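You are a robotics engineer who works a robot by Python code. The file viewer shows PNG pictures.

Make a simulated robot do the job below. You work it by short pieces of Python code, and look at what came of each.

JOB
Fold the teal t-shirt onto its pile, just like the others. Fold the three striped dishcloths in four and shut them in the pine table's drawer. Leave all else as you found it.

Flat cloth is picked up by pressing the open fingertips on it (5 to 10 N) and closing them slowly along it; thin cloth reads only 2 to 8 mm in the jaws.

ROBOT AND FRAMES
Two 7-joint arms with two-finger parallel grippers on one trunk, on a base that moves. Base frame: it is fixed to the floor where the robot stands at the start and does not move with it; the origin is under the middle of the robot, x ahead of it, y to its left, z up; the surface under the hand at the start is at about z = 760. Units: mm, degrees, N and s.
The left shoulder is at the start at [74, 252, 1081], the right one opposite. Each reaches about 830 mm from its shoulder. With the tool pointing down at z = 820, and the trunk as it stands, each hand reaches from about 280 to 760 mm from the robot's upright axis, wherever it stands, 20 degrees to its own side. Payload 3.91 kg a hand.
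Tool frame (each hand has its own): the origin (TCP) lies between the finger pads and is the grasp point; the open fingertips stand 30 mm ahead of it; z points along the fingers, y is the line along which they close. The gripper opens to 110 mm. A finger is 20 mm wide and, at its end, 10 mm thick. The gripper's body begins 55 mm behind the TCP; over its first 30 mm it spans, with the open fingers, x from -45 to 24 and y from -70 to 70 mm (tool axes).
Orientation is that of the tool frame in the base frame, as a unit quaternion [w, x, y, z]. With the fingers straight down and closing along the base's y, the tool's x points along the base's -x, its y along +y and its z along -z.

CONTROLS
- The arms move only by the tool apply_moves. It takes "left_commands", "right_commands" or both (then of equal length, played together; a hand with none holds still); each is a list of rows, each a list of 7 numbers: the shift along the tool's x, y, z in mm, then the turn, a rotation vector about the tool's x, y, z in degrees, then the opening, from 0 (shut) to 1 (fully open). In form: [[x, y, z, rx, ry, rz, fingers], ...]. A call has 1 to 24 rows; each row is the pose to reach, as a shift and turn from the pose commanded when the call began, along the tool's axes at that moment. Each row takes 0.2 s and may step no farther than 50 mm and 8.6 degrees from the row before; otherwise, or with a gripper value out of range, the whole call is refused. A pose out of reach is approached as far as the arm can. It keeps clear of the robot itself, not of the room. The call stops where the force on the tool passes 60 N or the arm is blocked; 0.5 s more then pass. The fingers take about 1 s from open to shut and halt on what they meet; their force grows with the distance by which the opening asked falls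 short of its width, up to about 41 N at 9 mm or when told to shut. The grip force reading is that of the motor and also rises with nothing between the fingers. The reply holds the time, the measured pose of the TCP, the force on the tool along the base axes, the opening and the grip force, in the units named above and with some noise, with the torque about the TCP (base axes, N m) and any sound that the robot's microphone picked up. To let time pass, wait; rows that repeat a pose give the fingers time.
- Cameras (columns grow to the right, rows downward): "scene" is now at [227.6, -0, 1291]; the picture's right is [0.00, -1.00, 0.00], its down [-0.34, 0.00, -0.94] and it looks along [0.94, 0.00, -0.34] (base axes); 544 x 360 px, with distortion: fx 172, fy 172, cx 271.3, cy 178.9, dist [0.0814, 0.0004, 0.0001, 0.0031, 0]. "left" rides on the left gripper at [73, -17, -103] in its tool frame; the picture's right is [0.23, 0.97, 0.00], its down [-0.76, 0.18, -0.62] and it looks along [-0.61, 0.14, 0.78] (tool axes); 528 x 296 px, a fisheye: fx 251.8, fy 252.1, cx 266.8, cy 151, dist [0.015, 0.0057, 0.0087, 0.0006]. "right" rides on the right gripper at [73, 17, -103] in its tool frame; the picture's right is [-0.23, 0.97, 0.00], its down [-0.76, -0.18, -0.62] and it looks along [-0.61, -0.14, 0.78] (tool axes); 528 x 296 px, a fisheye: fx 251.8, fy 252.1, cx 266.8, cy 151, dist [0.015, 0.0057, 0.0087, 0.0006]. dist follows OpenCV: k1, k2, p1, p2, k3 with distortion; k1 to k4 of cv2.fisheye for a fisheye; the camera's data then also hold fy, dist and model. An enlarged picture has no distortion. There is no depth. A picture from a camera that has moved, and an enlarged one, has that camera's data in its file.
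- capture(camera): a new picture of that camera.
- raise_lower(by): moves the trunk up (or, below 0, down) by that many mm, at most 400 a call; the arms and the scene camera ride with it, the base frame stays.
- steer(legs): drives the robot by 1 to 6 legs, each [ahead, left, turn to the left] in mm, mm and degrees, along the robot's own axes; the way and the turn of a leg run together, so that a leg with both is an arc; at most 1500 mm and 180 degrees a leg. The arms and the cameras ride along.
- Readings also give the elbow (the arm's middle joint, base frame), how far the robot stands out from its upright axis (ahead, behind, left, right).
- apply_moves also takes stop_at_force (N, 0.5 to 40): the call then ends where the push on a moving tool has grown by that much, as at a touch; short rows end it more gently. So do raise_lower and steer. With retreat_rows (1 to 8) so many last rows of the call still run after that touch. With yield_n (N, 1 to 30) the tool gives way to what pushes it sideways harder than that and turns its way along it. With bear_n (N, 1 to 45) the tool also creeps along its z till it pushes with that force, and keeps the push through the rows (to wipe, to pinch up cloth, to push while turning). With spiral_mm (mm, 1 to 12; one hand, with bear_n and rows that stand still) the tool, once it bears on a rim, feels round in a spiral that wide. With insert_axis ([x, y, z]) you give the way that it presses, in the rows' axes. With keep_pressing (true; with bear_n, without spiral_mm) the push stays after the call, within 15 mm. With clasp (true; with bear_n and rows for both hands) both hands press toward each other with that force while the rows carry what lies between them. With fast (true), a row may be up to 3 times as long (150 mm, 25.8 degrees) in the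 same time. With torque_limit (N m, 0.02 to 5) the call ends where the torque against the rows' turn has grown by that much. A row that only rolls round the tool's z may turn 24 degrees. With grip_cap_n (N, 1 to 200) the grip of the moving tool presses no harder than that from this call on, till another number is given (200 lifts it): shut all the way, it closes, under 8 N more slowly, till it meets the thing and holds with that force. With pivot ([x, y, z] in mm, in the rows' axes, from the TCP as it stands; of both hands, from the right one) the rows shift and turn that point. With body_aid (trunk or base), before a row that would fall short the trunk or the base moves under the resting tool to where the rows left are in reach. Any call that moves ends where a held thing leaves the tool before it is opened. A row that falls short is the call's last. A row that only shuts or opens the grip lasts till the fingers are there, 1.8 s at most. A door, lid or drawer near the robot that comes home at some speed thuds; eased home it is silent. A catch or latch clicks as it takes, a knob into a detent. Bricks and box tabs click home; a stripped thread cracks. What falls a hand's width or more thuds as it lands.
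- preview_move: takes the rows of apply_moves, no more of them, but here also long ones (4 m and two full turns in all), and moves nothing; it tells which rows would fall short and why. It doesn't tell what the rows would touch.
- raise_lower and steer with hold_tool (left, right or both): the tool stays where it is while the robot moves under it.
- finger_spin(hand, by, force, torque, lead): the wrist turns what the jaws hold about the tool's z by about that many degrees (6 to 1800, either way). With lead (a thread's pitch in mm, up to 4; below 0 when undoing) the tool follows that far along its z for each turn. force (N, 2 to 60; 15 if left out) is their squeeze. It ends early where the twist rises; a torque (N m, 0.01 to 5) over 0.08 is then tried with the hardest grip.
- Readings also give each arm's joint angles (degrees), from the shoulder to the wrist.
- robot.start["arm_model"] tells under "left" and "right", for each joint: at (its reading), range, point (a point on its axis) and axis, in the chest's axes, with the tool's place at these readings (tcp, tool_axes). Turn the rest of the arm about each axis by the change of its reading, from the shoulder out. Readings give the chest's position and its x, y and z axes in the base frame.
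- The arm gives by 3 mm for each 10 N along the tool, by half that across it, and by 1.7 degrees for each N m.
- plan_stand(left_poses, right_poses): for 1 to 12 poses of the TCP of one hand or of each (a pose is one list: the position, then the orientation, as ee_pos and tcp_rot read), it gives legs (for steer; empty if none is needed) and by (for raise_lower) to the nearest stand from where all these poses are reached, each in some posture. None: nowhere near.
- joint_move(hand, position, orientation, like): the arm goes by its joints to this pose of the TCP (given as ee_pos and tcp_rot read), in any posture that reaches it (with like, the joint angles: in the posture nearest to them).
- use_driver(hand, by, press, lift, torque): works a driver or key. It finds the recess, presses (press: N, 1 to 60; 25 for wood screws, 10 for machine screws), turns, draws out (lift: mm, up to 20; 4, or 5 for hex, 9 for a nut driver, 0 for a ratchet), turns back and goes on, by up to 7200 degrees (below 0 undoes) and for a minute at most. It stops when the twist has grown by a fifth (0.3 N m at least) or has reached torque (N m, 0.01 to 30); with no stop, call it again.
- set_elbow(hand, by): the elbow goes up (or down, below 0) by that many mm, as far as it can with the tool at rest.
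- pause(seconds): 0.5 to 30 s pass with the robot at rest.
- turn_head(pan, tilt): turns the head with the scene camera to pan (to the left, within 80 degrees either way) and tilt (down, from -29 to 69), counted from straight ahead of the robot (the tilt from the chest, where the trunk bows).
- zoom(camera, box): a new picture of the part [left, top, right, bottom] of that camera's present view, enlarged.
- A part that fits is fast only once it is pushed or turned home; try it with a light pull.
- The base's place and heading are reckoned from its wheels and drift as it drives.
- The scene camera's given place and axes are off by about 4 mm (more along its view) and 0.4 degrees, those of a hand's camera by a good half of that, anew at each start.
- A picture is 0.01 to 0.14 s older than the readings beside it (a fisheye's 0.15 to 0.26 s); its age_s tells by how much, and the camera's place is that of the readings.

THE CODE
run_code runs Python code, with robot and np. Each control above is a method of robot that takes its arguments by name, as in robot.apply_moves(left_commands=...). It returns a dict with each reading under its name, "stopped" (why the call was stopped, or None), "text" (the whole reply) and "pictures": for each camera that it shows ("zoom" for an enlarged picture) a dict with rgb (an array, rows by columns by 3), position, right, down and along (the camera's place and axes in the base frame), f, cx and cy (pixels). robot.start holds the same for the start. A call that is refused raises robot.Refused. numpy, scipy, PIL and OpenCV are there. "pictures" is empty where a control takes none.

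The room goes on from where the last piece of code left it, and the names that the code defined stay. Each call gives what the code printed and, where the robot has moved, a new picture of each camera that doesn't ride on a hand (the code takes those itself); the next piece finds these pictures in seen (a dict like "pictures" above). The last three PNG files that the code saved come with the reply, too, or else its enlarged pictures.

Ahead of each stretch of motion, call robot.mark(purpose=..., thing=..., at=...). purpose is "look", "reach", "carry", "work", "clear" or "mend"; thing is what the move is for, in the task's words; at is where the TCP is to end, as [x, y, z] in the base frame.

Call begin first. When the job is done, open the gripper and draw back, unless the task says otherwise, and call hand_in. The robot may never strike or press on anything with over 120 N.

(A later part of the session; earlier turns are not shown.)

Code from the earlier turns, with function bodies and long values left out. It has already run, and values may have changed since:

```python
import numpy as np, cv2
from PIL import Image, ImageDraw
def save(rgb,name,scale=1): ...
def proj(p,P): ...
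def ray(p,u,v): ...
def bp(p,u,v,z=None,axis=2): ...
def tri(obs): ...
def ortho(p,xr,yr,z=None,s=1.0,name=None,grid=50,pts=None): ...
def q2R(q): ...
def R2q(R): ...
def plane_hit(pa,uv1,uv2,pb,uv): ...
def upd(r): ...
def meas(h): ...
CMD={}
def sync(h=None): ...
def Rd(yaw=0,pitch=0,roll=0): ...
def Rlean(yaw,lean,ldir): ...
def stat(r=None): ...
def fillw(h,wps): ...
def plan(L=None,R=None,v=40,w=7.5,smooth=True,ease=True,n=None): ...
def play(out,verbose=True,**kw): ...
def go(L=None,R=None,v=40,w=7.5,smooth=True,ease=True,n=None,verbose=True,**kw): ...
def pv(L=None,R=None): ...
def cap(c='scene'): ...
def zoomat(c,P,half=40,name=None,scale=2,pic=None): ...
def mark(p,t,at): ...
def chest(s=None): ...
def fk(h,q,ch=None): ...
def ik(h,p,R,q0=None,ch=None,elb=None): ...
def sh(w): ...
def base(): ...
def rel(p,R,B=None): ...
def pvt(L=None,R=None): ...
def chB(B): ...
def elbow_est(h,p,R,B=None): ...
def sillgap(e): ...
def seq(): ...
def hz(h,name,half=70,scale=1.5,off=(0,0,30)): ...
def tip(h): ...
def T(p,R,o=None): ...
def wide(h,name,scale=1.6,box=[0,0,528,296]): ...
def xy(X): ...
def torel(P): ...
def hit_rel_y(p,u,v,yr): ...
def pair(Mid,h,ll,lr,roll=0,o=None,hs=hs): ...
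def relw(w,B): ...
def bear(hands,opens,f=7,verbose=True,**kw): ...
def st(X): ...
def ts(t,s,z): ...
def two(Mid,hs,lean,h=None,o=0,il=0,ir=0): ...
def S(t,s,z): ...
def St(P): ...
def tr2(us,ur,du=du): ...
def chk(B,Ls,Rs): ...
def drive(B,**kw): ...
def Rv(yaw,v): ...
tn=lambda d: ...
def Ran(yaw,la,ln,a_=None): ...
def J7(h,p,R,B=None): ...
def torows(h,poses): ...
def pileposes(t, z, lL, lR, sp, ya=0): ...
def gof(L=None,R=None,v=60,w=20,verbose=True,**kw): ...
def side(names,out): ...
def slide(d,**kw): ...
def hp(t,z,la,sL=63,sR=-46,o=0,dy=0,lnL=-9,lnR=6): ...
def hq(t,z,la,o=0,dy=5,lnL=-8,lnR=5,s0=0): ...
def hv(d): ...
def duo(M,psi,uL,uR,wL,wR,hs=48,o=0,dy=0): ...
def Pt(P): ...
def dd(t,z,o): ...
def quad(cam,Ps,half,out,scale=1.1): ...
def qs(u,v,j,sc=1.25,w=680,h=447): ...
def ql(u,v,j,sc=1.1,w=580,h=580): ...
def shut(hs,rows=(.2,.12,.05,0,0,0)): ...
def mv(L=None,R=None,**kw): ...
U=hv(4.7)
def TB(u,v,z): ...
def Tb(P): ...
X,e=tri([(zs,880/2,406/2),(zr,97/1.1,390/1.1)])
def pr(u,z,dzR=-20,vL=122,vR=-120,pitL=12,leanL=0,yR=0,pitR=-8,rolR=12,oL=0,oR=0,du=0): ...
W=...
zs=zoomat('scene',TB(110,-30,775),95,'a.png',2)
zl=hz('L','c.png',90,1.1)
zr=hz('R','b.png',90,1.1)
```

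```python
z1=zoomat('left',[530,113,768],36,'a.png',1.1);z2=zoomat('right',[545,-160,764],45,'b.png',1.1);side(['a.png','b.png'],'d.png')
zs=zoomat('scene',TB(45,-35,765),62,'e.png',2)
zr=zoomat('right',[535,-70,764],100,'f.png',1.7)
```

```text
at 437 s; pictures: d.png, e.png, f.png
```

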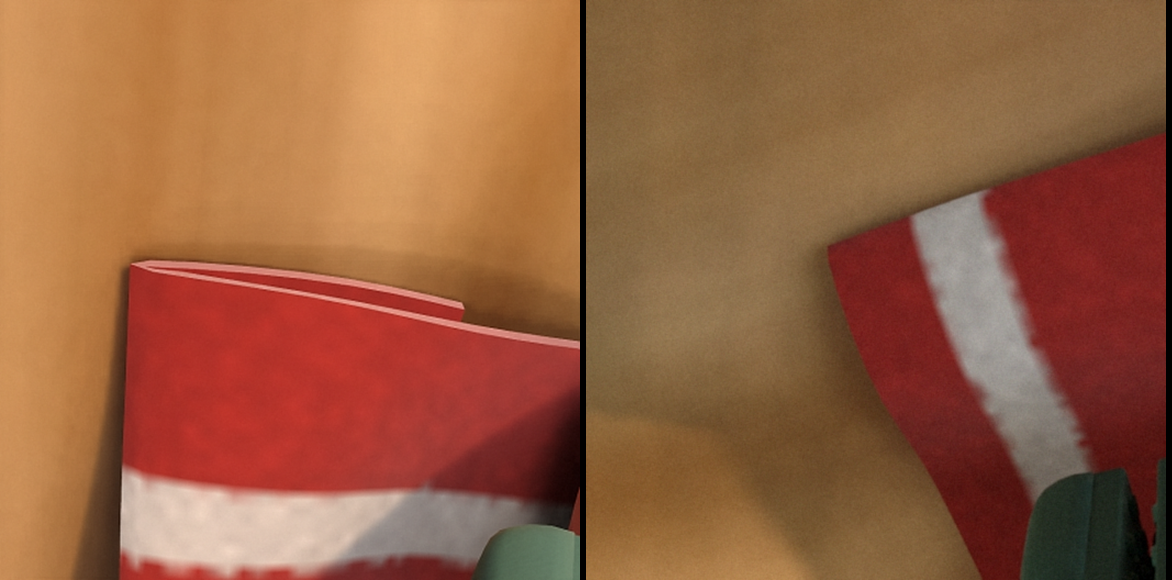

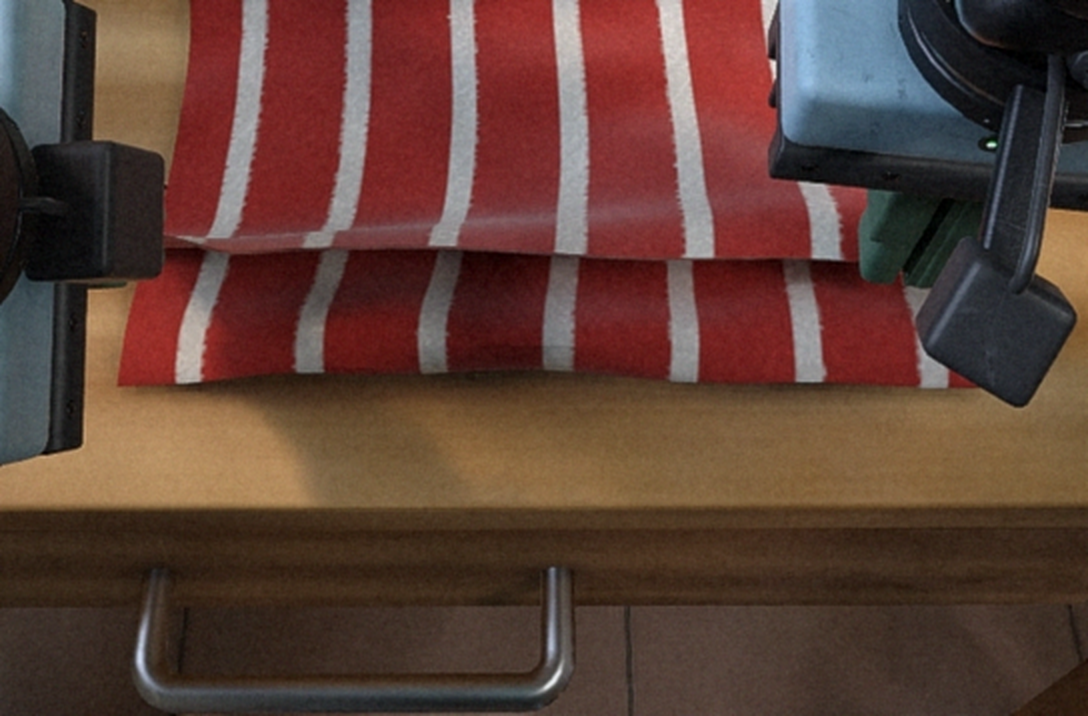

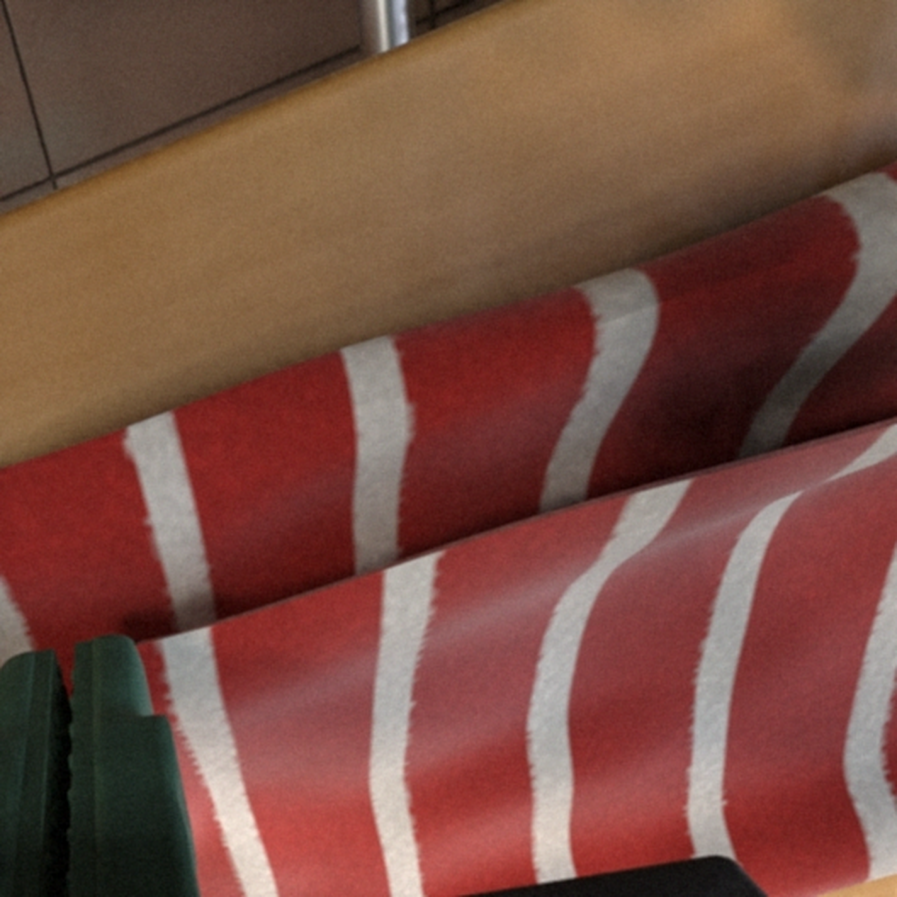

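```python
import inspect
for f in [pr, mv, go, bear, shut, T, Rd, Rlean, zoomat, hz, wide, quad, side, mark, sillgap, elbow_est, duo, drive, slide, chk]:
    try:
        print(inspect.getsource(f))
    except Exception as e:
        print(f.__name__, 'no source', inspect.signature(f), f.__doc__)
stat()
```

```text
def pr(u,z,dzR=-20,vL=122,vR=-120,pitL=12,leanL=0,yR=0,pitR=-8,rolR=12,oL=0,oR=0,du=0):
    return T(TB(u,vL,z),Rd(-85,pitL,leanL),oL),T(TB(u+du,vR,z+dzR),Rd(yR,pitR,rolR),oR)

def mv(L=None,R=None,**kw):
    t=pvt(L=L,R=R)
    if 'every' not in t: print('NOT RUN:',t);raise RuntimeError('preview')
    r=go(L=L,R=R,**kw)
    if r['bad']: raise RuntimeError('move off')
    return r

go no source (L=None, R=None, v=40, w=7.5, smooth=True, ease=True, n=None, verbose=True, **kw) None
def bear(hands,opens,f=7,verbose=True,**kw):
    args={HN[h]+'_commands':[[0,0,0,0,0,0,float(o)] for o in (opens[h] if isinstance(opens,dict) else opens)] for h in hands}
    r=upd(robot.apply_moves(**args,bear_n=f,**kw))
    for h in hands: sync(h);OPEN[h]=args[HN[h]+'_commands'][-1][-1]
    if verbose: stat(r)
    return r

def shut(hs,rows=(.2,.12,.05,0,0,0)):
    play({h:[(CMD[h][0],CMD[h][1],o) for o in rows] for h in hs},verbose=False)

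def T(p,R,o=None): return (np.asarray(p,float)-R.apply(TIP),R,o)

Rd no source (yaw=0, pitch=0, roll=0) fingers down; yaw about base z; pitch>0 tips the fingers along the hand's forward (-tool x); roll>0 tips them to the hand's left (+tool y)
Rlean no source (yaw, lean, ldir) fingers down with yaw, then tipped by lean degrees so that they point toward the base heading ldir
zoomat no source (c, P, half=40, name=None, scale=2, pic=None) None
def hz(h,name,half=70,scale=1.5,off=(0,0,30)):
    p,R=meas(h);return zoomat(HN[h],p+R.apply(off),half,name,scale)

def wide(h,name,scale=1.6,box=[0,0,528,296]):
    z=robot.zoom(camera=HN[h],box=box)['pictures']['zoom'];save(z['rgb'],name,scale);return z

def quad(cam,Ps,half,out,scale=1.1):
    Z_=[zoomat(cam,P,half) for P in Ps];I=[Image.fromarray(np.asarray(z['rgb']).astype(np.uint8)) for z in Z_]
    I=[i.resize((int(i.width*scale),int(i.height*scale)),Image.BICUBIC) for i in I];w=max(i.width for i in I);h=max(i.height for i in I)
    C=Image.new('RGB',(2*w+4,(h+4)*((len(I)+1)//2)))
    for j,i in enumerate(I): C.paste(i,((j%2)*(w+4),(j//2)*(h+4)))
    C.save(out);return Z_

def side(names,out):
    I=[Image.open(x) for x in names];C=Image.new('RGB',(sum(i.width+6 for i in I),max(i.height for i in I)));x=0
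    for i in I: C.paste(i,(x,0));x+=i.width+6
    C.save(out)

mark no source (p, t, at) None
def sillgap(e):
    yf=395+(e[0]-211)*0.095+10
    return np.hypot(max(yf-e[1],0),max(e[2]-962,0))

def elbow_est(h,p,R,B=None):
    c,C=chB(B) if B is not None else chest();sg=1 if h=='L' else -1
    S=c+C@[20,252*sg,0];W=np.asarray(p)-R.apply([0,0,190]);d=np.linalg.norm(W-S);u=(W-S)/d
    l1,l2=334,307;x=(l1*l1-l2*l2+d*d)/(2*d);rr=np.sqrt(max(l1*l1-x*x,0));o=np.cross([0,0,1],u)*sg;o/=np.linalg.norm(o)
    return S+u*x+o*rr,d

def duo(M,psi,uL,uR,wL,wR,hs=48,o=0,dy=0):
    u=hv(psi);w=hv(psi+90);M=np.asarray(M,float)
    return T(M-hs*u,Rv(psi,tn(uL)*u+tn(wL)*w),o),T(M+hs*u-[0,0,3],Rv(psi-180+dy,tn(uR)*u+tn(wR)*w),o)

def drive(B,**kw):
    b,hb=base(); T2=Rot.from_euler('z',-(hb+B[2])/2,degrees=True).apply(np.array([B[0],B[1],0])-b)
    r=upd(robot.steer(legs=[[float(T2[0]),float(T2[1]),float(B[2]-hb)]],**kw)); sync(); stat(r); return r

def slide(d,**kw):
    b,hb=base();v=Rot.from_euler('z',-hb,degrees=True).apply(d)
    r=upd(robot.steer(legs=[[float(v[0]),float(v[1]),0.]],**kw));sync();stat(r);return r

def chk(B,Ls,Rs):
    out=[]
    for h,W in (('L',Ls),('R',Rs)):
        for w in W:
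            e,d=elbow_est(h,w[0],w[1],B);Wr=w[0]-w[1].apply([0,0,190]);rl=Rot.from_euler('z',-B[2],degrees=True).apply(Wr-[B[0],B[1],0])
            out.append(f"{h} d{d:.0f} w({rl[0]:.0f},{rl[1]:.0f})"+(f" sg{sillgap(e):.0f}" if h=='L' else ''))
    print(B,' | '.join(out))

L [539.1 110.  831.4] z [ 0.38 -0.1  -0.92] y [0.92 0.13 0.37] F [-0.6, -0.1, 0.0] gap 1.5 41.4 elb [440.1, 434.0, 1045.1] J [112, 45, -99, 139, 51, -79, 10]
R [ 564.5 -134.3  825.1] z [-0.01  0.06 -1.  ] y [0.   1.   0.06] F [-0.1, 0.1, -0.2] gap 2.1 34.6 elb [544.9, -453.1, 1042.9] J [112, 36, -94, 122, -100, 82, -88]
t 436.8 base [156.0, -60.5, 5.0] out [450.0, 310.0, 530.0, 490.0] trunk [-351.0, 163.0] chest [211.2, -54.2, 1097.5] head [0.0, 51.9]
at 437 s; pictures: none, as the robot has not moved
```

```python
zs=zoomat('scene',TB(110,-20,780),260,'a.png',1.6)
zl=wide('L','b.png',1.8)
zr=wide('R','c.png',1.8)
```

```text
at 437 s; pictures: a.png, b.png, c.png
```

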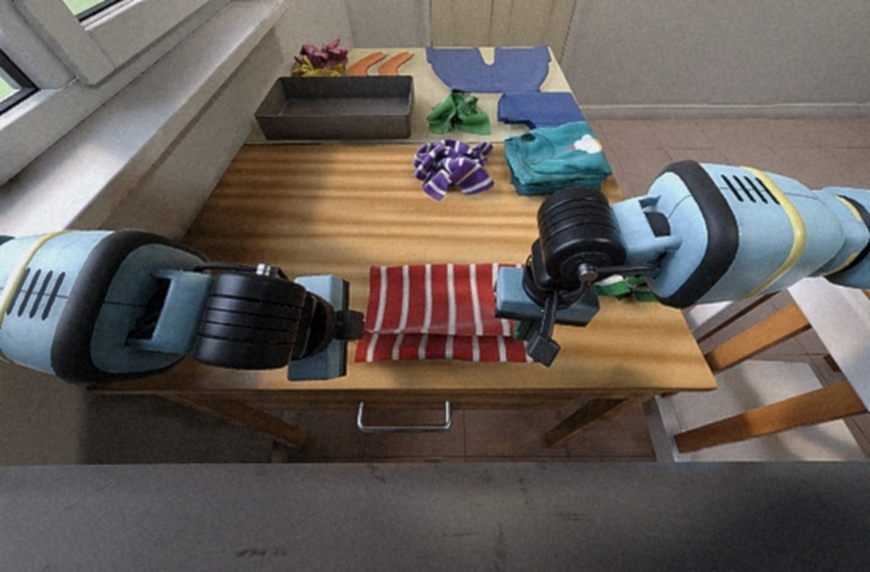

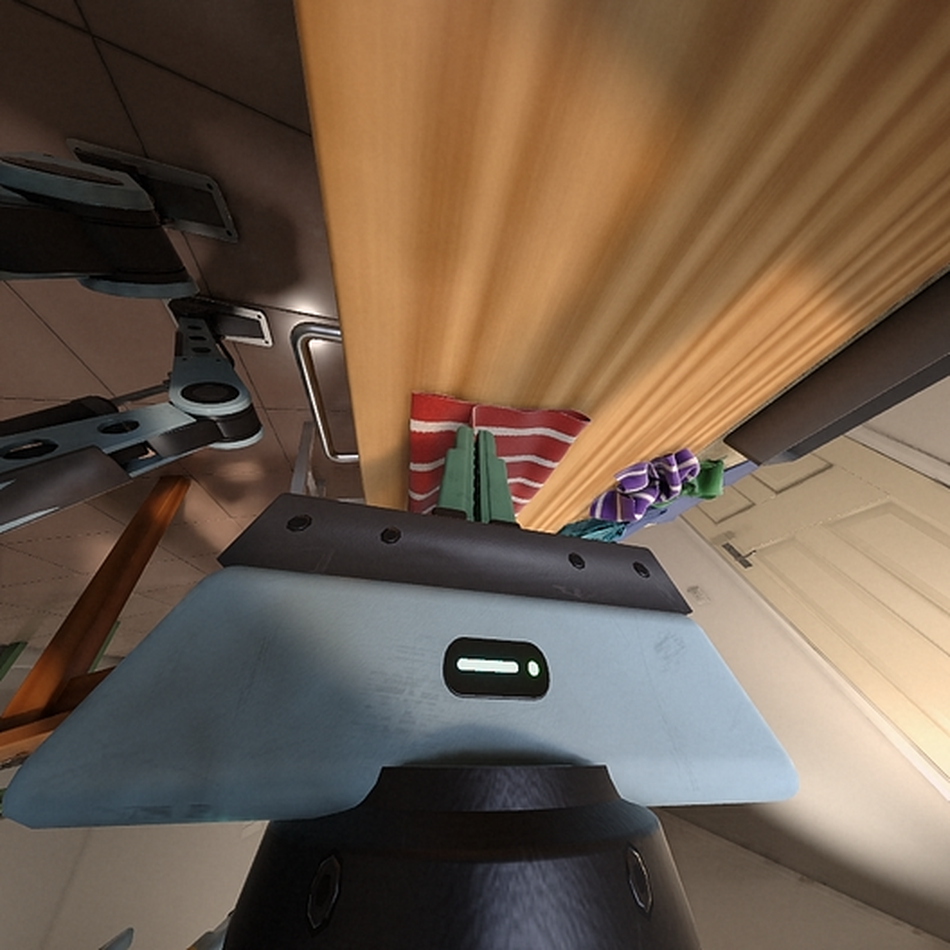

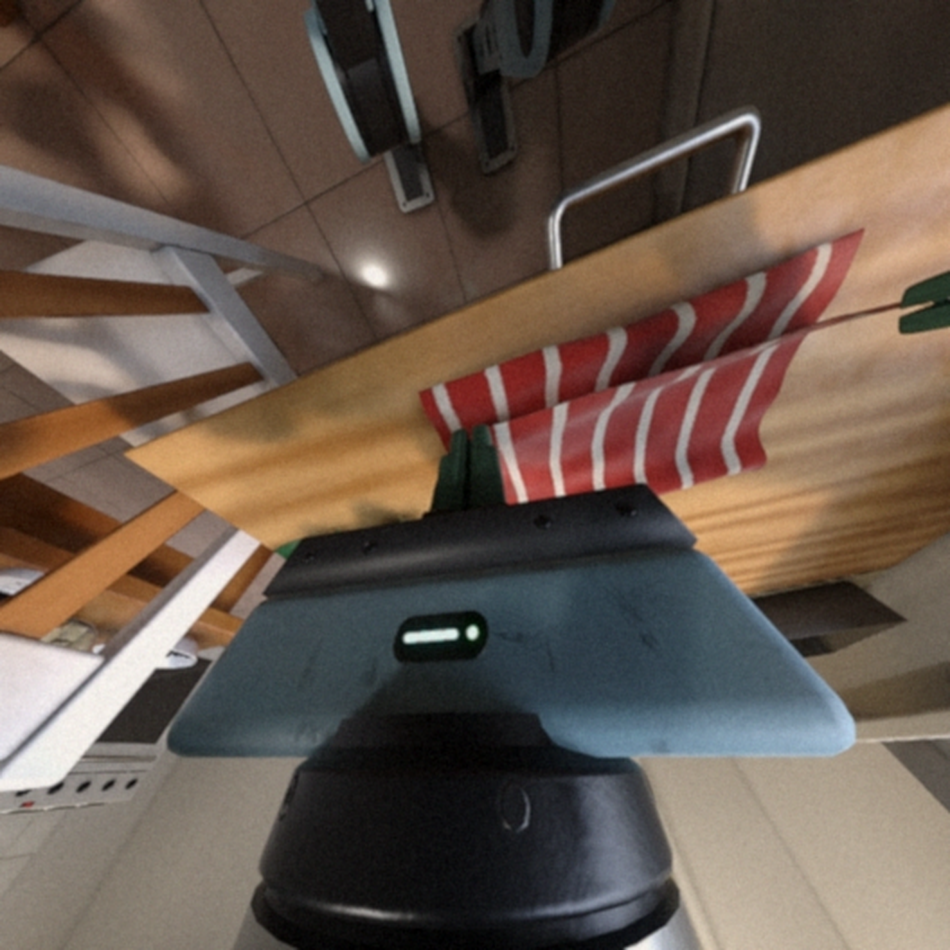

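```python
z1=zoomat('left',TB(45,100,765),45,'a.png',1.4)
z2=zoomat('right',TB(45,-120,765),70,'b.png',1.4)
z3=zoomat('right',TB(45,60,765),70,'c.png',1.4)
print(Tb(tip('L')),Tb(tip('R')))
W=[pr(95,880,dzR=-10,vL=108,vR=-134,pitL=8,leanL=14,pitR=-2,rolR=6),pr(110,1000,dzR=-18,vL=116,vR=-126,leanL=4,pitR=-6,rolR=10),pr(60,1110),pr(0,1135),pr(-22,1100),pr(-20,1068),pr(30,1066),pr(110,1060),pr(200,1020),pr(268,968)]
print(pvt(L=[w[0] for w in W],R=[w[1] for w in W]))
B=(156,-60.5,5.0)
for w in W: chk(B,[w[0]],[w[1]])
```

```text
[ 68. 102. 806.] [  63. -138.  800.]
every row is in reach
(156, -60.5, 5.0) L d320 w(382,168) sg126 | R d387 w(439,-127)
(156, -60.5, 5.0) L d387 w(434,192) sg195 | R d425 w(467,-135)
(156, -60.5, 5.0) L d406 w(400,198) sg255 | R d427 w(424,-137)
(156, -60.5, 5.0) L d376 w(340,198) sg271 | R d393 w(364,-136)
(156, -60.5, 5.0) L d337 w(318,198) sg255 | R d356 w(342,-136)
(156, -60.5, 5.0) L d318 w(320,198) sg238 | R d341 w(344,-136)
(156, -60.5, 5.0) L d357 w(370,198) sg234 | R d381 w(394,-137)
(156, -60.5, 5.0) L d423 w(450,198) sg227 | R d448 w(474,-137)
(156, -60.5, 5.0) L d492 w(540,197) sg206 | R d519 w(564,-137)
(156, -60.5, 5.0) L d545 w(608,197) sg188 | R d575 w(632,-138)
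at 437 s; pictures: scene, a.png, b.png, c.png
```

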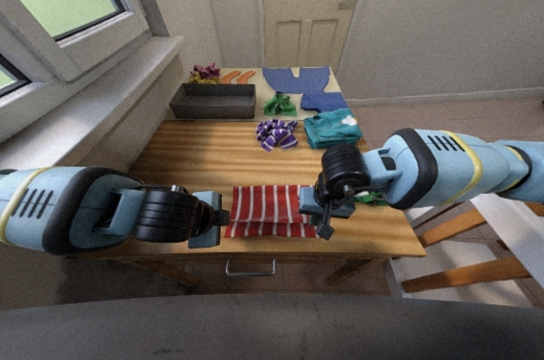

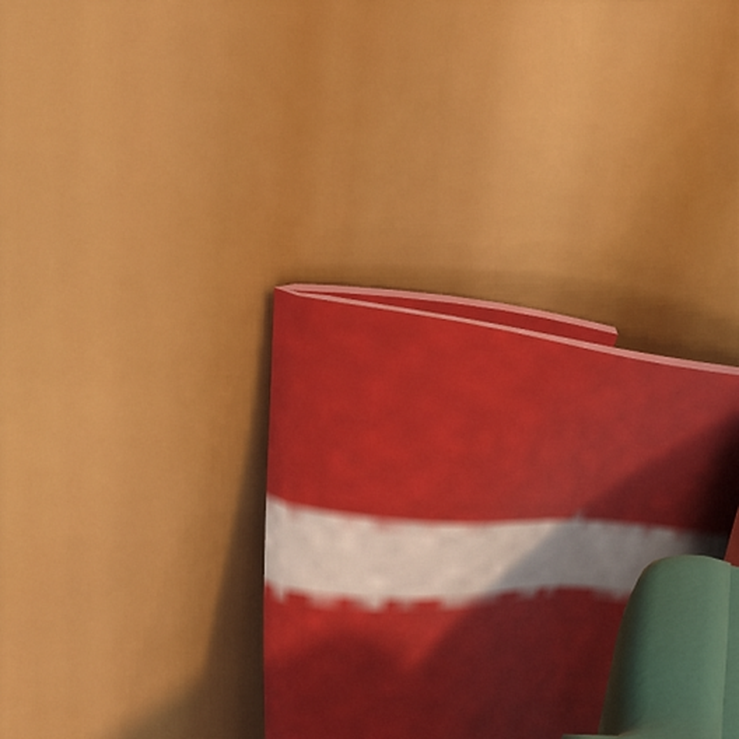

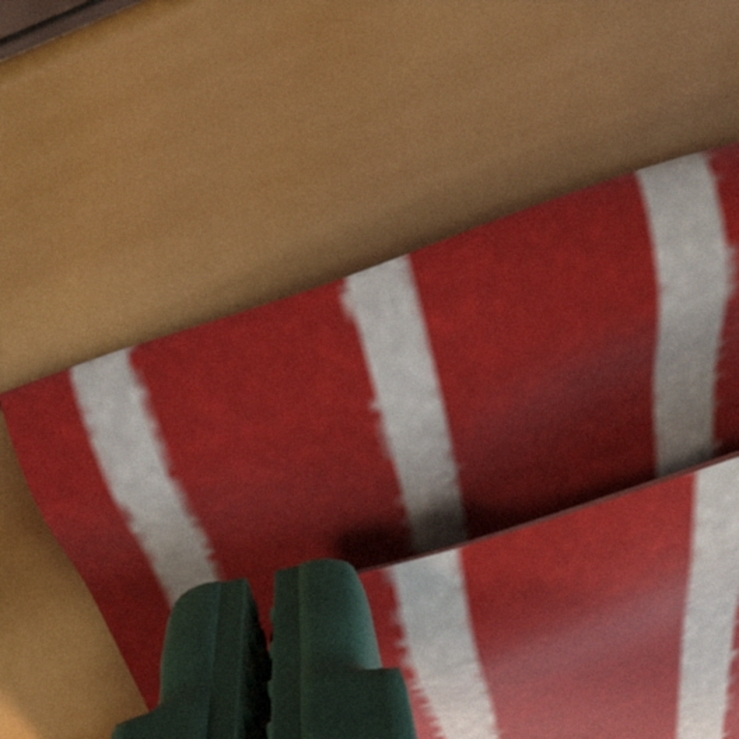

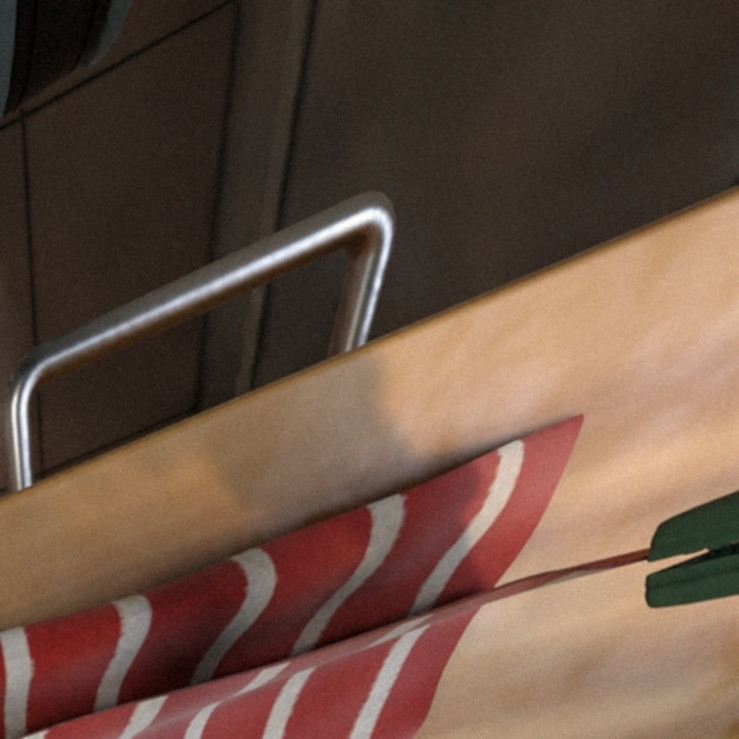

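```python
mark('mend','red striped dishcloth',W[3][0][0])
r=mv(L=[w[0] for w in W[:4]]+[pr(-24,1122)[0]],R=[w[1] for w in W[:4]]+[pr(-24,1122)[1]],v=36)
zl=wide('L','b.png',1.5)
zr=wide('R','c.png',1.5)
```

```text
L [ 455.7  124.8 1149.1] z [ 0.02 -0.21 -0.98] y [1.   0.09 0.  ] F [-0.1, 0.4, 0.1] gap 1.5 40.7 elb [399.0, 442.1, 1210.9] J [148, 47, -69, 125, 131, -98, 0]
R [ 480.6 -125.5 1126.5] z [-0.14  0.2  -0.97] y [0.03 0.98 0.19] F [-0.3, -0.2, -0.4] gap 2.1 34.7 elb [529.9, -448.8, 1197.9] J [140, 35, -67, 121, -50, 95, -78]
t 440.1 base [156.0, -60.5, 5.0] out [420.0, 310.0, 550.0, 490.0] trunk [-351.0, 163.0] chest [211.1, -54.3, 1097.8] head [0.0, 51.9]
at 441 s; pictures: scene, b.png, c.png
```

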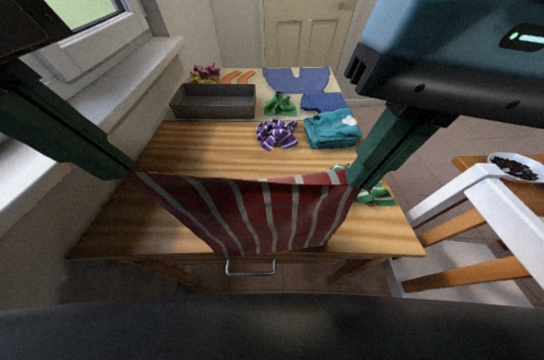

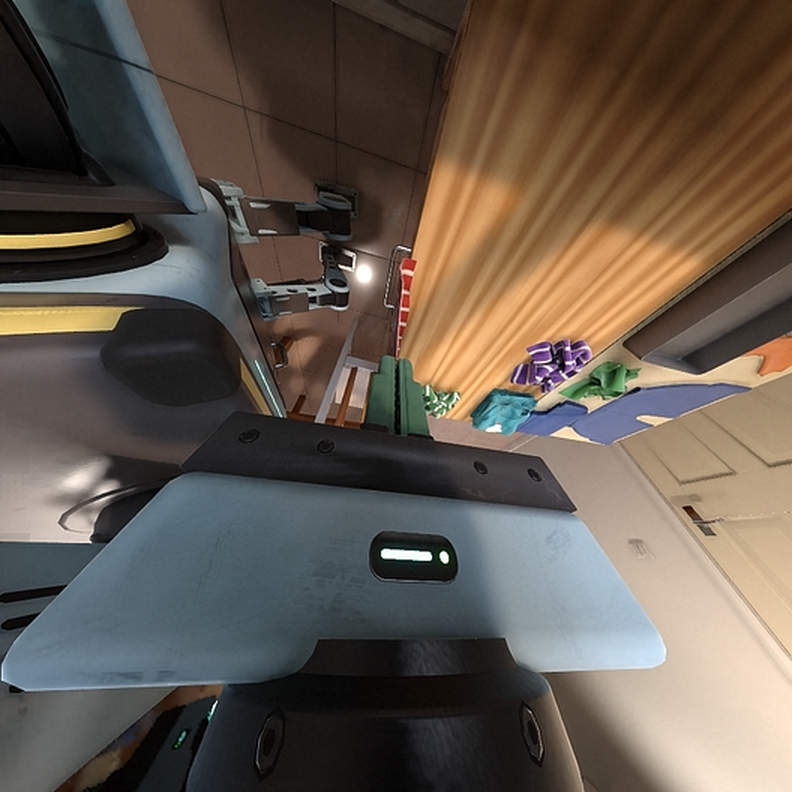

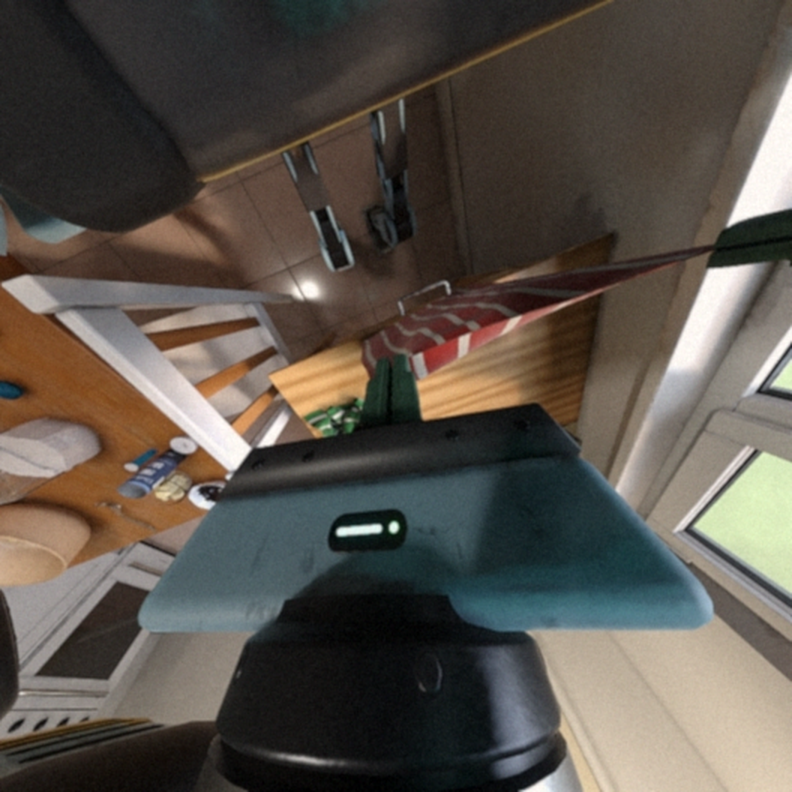

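```python
z1=zoomat('left',TB(-10,60,780),90,'a.png',1.6)
z2=zoomat('right',TB(-10,-60,780),170,'b.png',1.6)
z3=zoomat('scene',TB(-10,-20,780),180,'c.png',1.6)
```

```text
at 441 s; pictures: a.png, b.png, c.png
```

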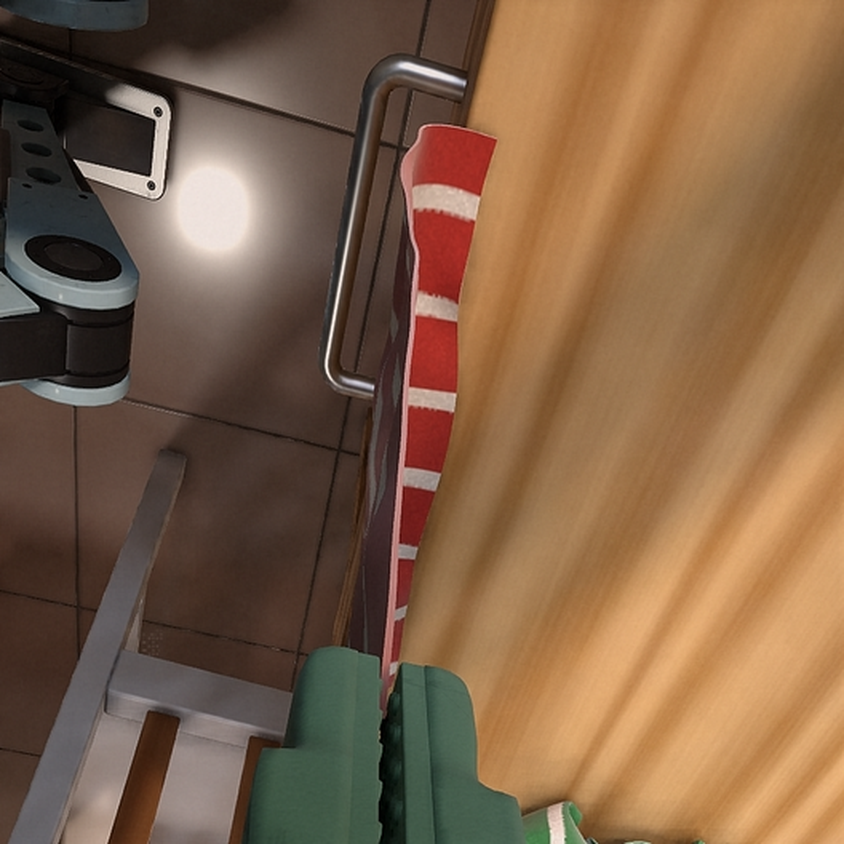

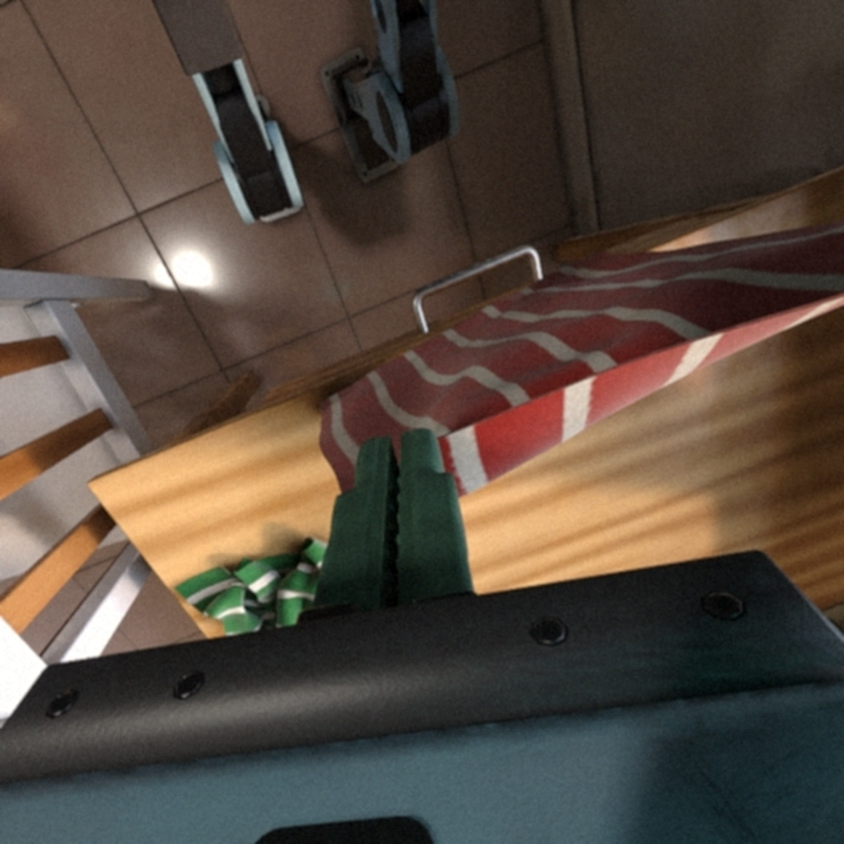

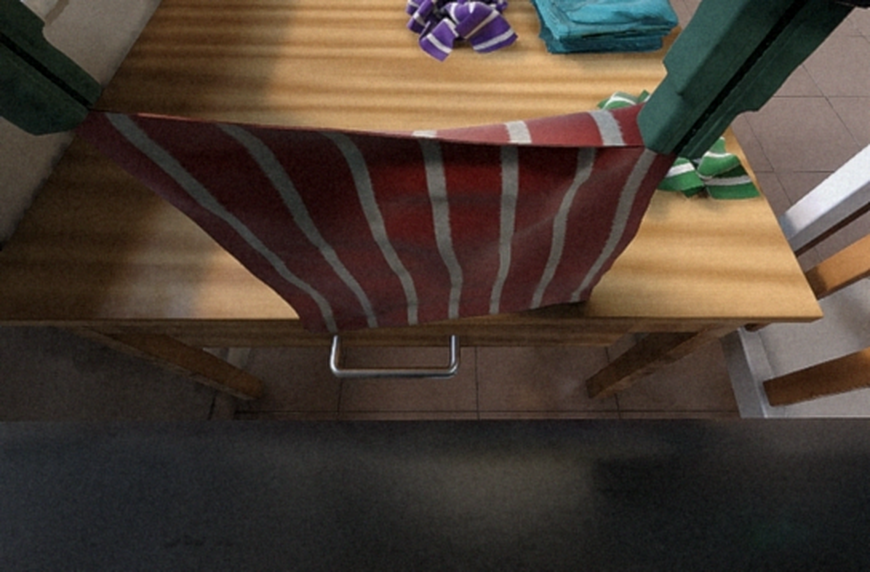

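```python
W=[pr(-42,1152),pr(-58,1150),pr(-58,1125),pr(-48,1106)]
for w in W: chk(B,[w[0]],[w[1]])
mark('mend','red striped dishcloth',W[-1][0][0])
r=mv(L=[w[0] for w in W],R=[w[1] for w in W],v=22)
z1=zoomat('left',TB(-30,40,760),130,'a.png',1.4)
z2=zoomat('right',TB(-30,-60,780),170,'b.png',1.4)
z3=zoomat('scene',TB(-30,-20,780),200,'c.png',1.6)
```

```text
(156, -60.5, 5.0) L d360 w(298,198) sg282 | R d375 w(322,-136)
(156, -60.5, 5.0) L d349 w(282,198) sg282 | R d363 w(306,-136)
(156, -60.5, 5.0) L d330 w(282,198) sg270 | R d346 w(306,-136)
(156, -60.5, 5.0) L d322 w(292,198) sg260 | R d341 w(316,-136)
NOT RUN: right: row 1, 2, 3, 4 (row 1: the arm would meet the robot's body; short by 35.0 mm and 0.0 degrees
Traceback (most recent call last):
  File "code184", line 5, in <module>
    r=mv(L=[w[0] for w in W],R=[w[1] for w in W],v=22)
  File "code165", line 3, in mv
    if 'every' not in t: print('NOT RUN:',t);raise RuntimeError('preview')
                                             ^^^^^^^^^^^^^^^^^^^^^^^^^^^^^
RuntimeError: preview
at 441 s; pictures: scene
```

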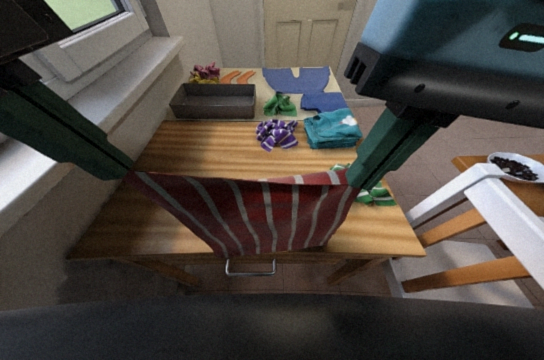

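```python
stat()
mark('mend','red striped dishcloth',CMD['L'][0]-42*U)
r=slide(-42*U)
z1=zoomat('left',TB(-40,40,760),130,'a.png',1.4)
z2=zoomat('right',TB(-40,-60,780),170,'b.png',1.4)
z3=zoomat('scene',TB(-40,-20,780),200,'c.png',1.6)
print(Tb(tip('L')),Tb(tip('R')))
```

```text
L [ 455.7  124.8 1149.1] z [ 0.02 -0.21 -0.98] y [1.   0.09 0.  ] F [-0.1, 0.4, 0.1] gap 1.5 40.7 elb [399.0, 442.1, 1210.9] J [148, 47, -69, 125, 131, -98, 0]
R [ 480.6 -125.5 1126.5] z [-0.14  0.2  -0.97] y [0.03 0.98 0.19] F [-0.3, -0.2, -0.4] gap 2.1 34.7 elb [529.9, -448.8, 1197.9] J [140, 35, -67, 121, -50, 95, -78]
t 440.1 base [156.0, -60.5, 5.0] out [420.0, 310.0, 550.0, 490.0] trunk [-351.0, 163.0] chest [211.1, -54.3, 1097.8] head [0.0, 51.9]
L [ 415.4  121.4 1148.4] z [ 0.02 -0.2  -0.98] y [1.   0.09 0.  ] F [0.0, -0.5, 0.1] gap 1.5 41.1 elb [358.0, 438.1, 1211.1] J [148, 47, -69, 124, 131, -98, -1]
R [ 440.  -129.  1125.9] z [-0.14  0.2  -0.97] y [0.03 0.98 0.19] F [0.0, -0.3, -0.5] gap 2.1 34.9 elb [488.0, -453.0, 1197.0] J [140, 35, -67, 120, -51, 95, -78]
t 442.9 base [115.3, -61.3, 4.7] out [420.0, 300.0, 550.0, 490.0] trunk [-352.0, 163.0] chest [170.3, -57.9, 1097.9] head [0.0, 51.9]
[ -65.3  121.7 1122. ] [ -64.7 -118.8 1099.7]
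at 446 s; pictures: scene, a.png, b.png, c.png
```

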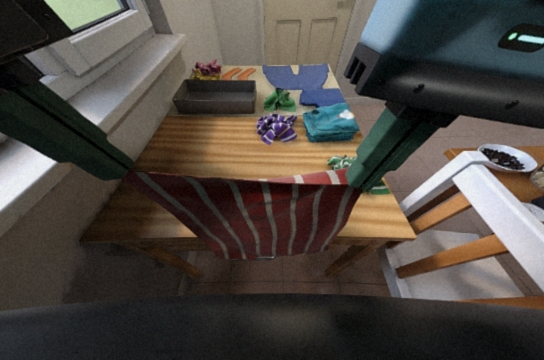

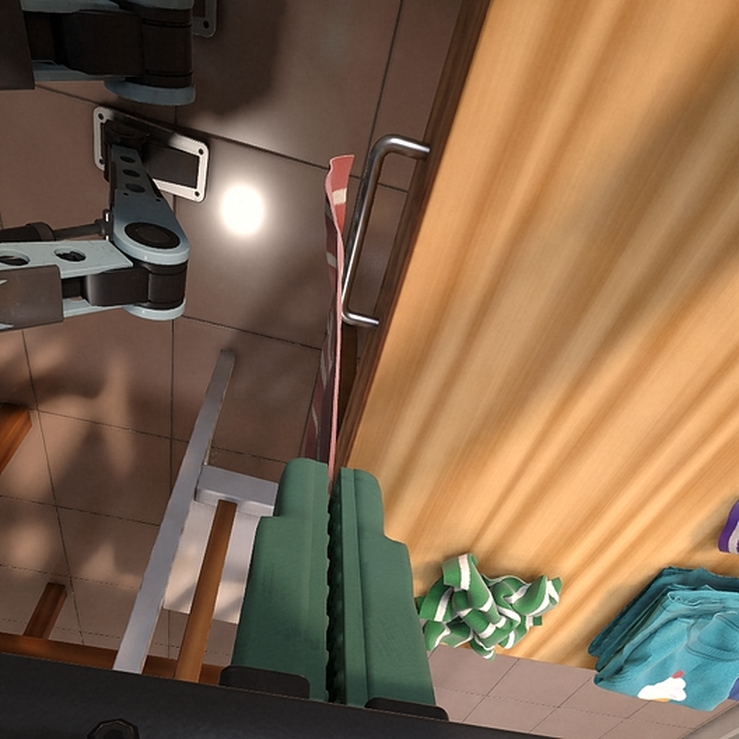

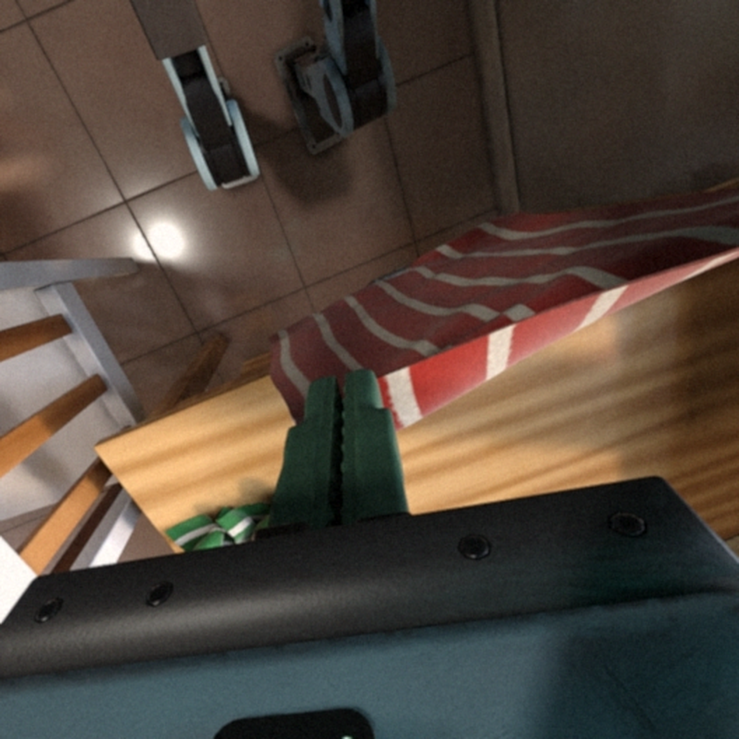

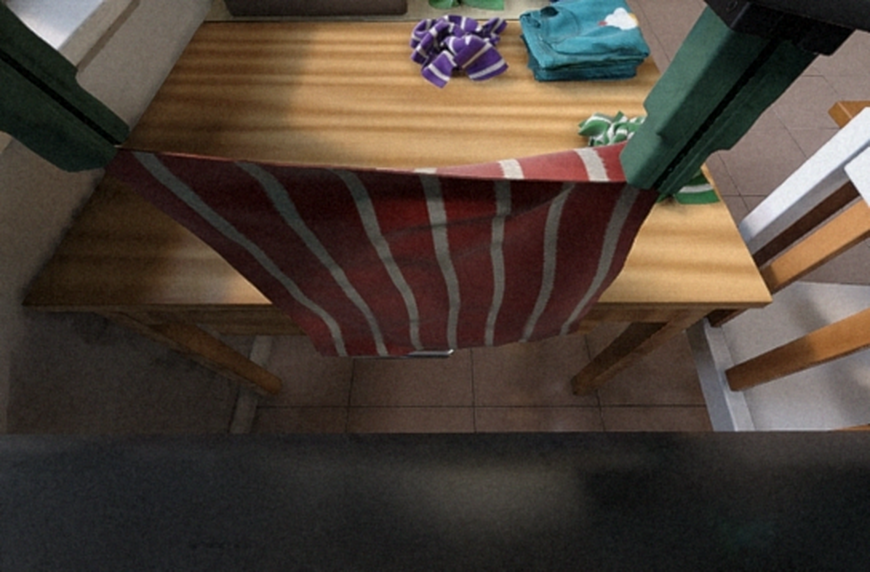

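```python
def trs(*a):
    r=tri([(p,x/s,y/s) for p,x,y,s in a]);return r
r=trs((z1,353,155,1.4),(z3,320,355,1.6));print(r)
r2=trs((z2,482,225,1.4),(z3,320,355,1.6));print(r2)
r3=trs((z2,272,340,1.4),(z3,583,333,1.6));print(r3)
for q in (r,r2,r3):
    print(Tb(q[0] if isinstance(q,tuple) else q))
```

```text
(array([422.56271643, 104.8970913 , 765.14310418]), [4.0, 4.0])
(array([429.13116717, 110.42775778, 723.59270805]), [8.4, 8.4])
(array([ 454.14075353, -165.64383272,  837.1100991 ]), [2.6, 2.6])
[-59.6 110.2 765.1]
[-52.6 115.1 723.6]
[ -50.3 -162.1  837.1]
at 446 s; pictures: none, as the robot has not moved
```

```python
B=(115.3,-61.3,4.7)
W=[pr(-55,1098),pr(-30,1078),pr(30,1072),pr(115,1064,pitR=-2),pr(200,1028,pitR=6,leanL=8),pr(272,972,pitR=14,leanL=16)]
for w in W: chk(B,[w[0]],[w[1]])
mark('work','red striped dishcloth',W[-1][0][0])
r=mv(L=[w[0] for w in W],R=[w[1] for w in W],v=28)
z3=zoomat('scene',TB(150,-20,790),220,'c.png',1.7)
z1=zoomat('left',TB(100,60,770),130,'a.png',1.4)
```

```text
(115.3, -61.3, 4.7) L d341 w(324,197) sg254 | R d361 w(350,-137)
(115.3, -61.3, 4.7) L d348 w(349,197) sg241 | R d371 w(375,-137)
(115.3, -61.3, 4.7) L d394 w(409,197) sg235 | R d418 w(435,-137)
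(115.3, -61.3, 4.7) L d466 w(494,197) sg228 | R d472 w(498,-135)
(115.3, -61.3, 4.7) L d503 w(549,197) sg210 | R d513 w(554,-133)
(115.3, -61.3, 4.7) L d530 w(591,195) sg183 | R d542 w(597,-130)
L [743.7 148.1 998.2] z [ 0.3  -0.18 -0.94] y [0.95 0.14 0.27] F [-0.2, -0.3, 0.1] gap 1.5 41.2 elb [448.0, 369.1, 1123.8] J [127, 31, -84, 79, 89, -79, -39]
R [ 765.5 -102.9  977.6] z [ 0.24  0.21 -0.95] y [-0.05  0.98  0.2 ] F [-0.2, 0.7, 0.0] gap 2.1 35.0 elb [532.0, -383.0, 1110.9] J [124, 23, -83, 75, -93, 80, -123]
t 450.1 base [115.1, -61.3, 4.7] out [680.0, 310.0, 470.0, 430.0] trunk [-352.0, 163.0] chest [169.6, -58.2, 1097.6] head [0.0, 51.9]
at 451 s; pictures: scene, c.png, a.png
```

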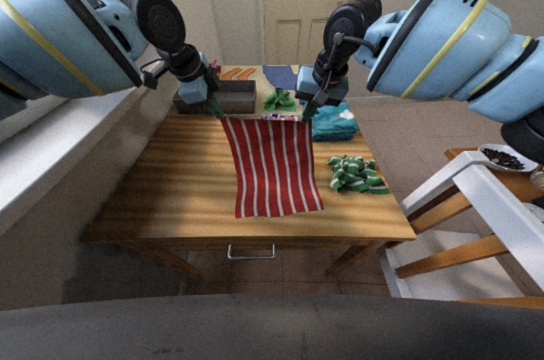

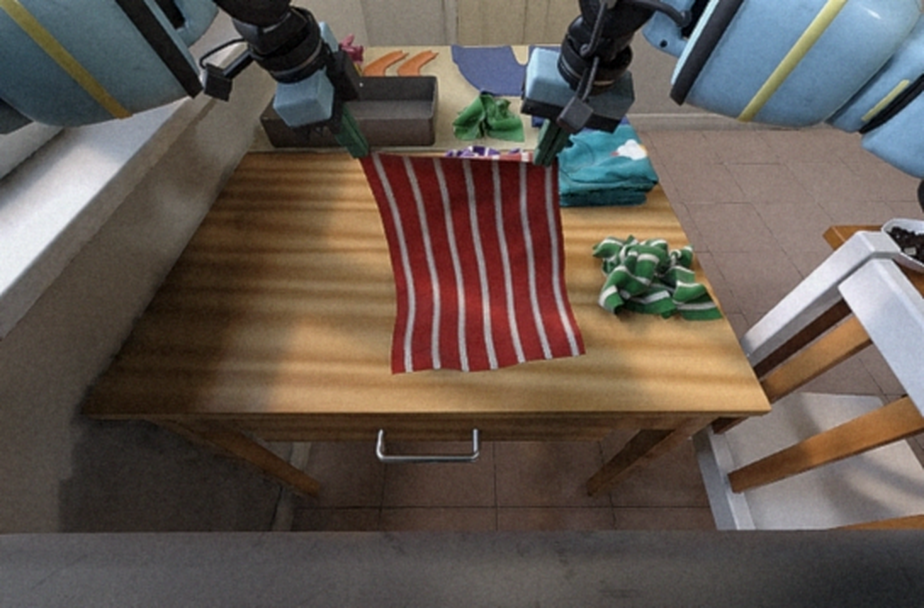

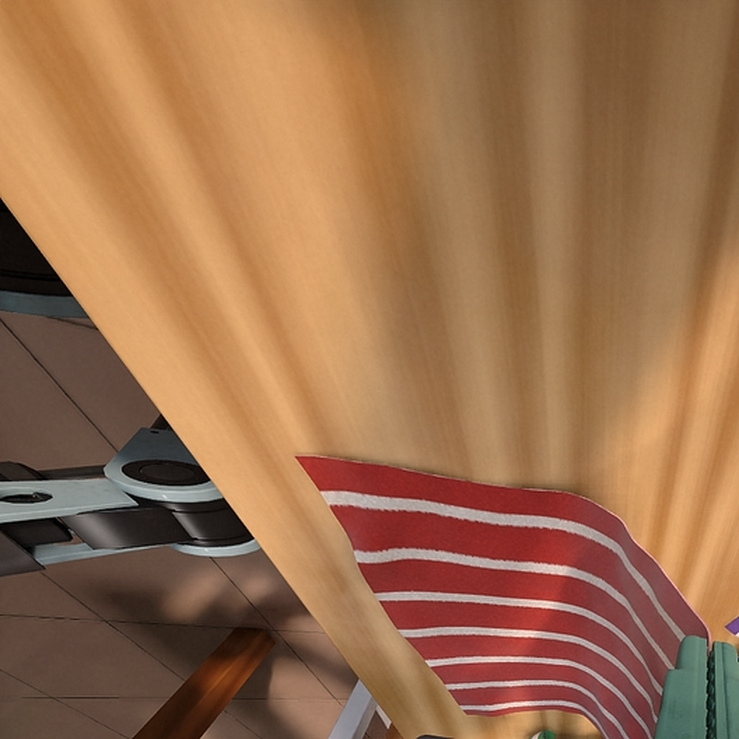

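```python
def bt(p,x,y,s,z=764): return np.round(Tb(bp(p,x/s,y/s,z)),0)
print('scene',bt(z3,392,374,1.7),bt(z3,585,353,1.7),bt(z3,470,372,1.7))
print('left',bt(z1,296,456,1.4),bt(z1,465,715,1.4),bt(z1,575,492,1.4),bt(z1,620,520,1.4))
z2=zoomat('right',TB(120,-40,770),200,'b.png',1.7)
print(Tb(tip('L')),Tb(tip('R')))
ortho(z3,(470,850),(-260,220),764,2,'a.png',50)
```

```text
scene [ 56.  79. 764.] [  89. -193.  764.] [ 59. -29. 764.]
left [ 45.  82. 764.] [  75. -203.  764.] [214.  97. 764.] [250.  83. 764.]
[272. 122. 972.] [ 272. -120.  952.]
at 451 s; pictures: b.png, a.png
```

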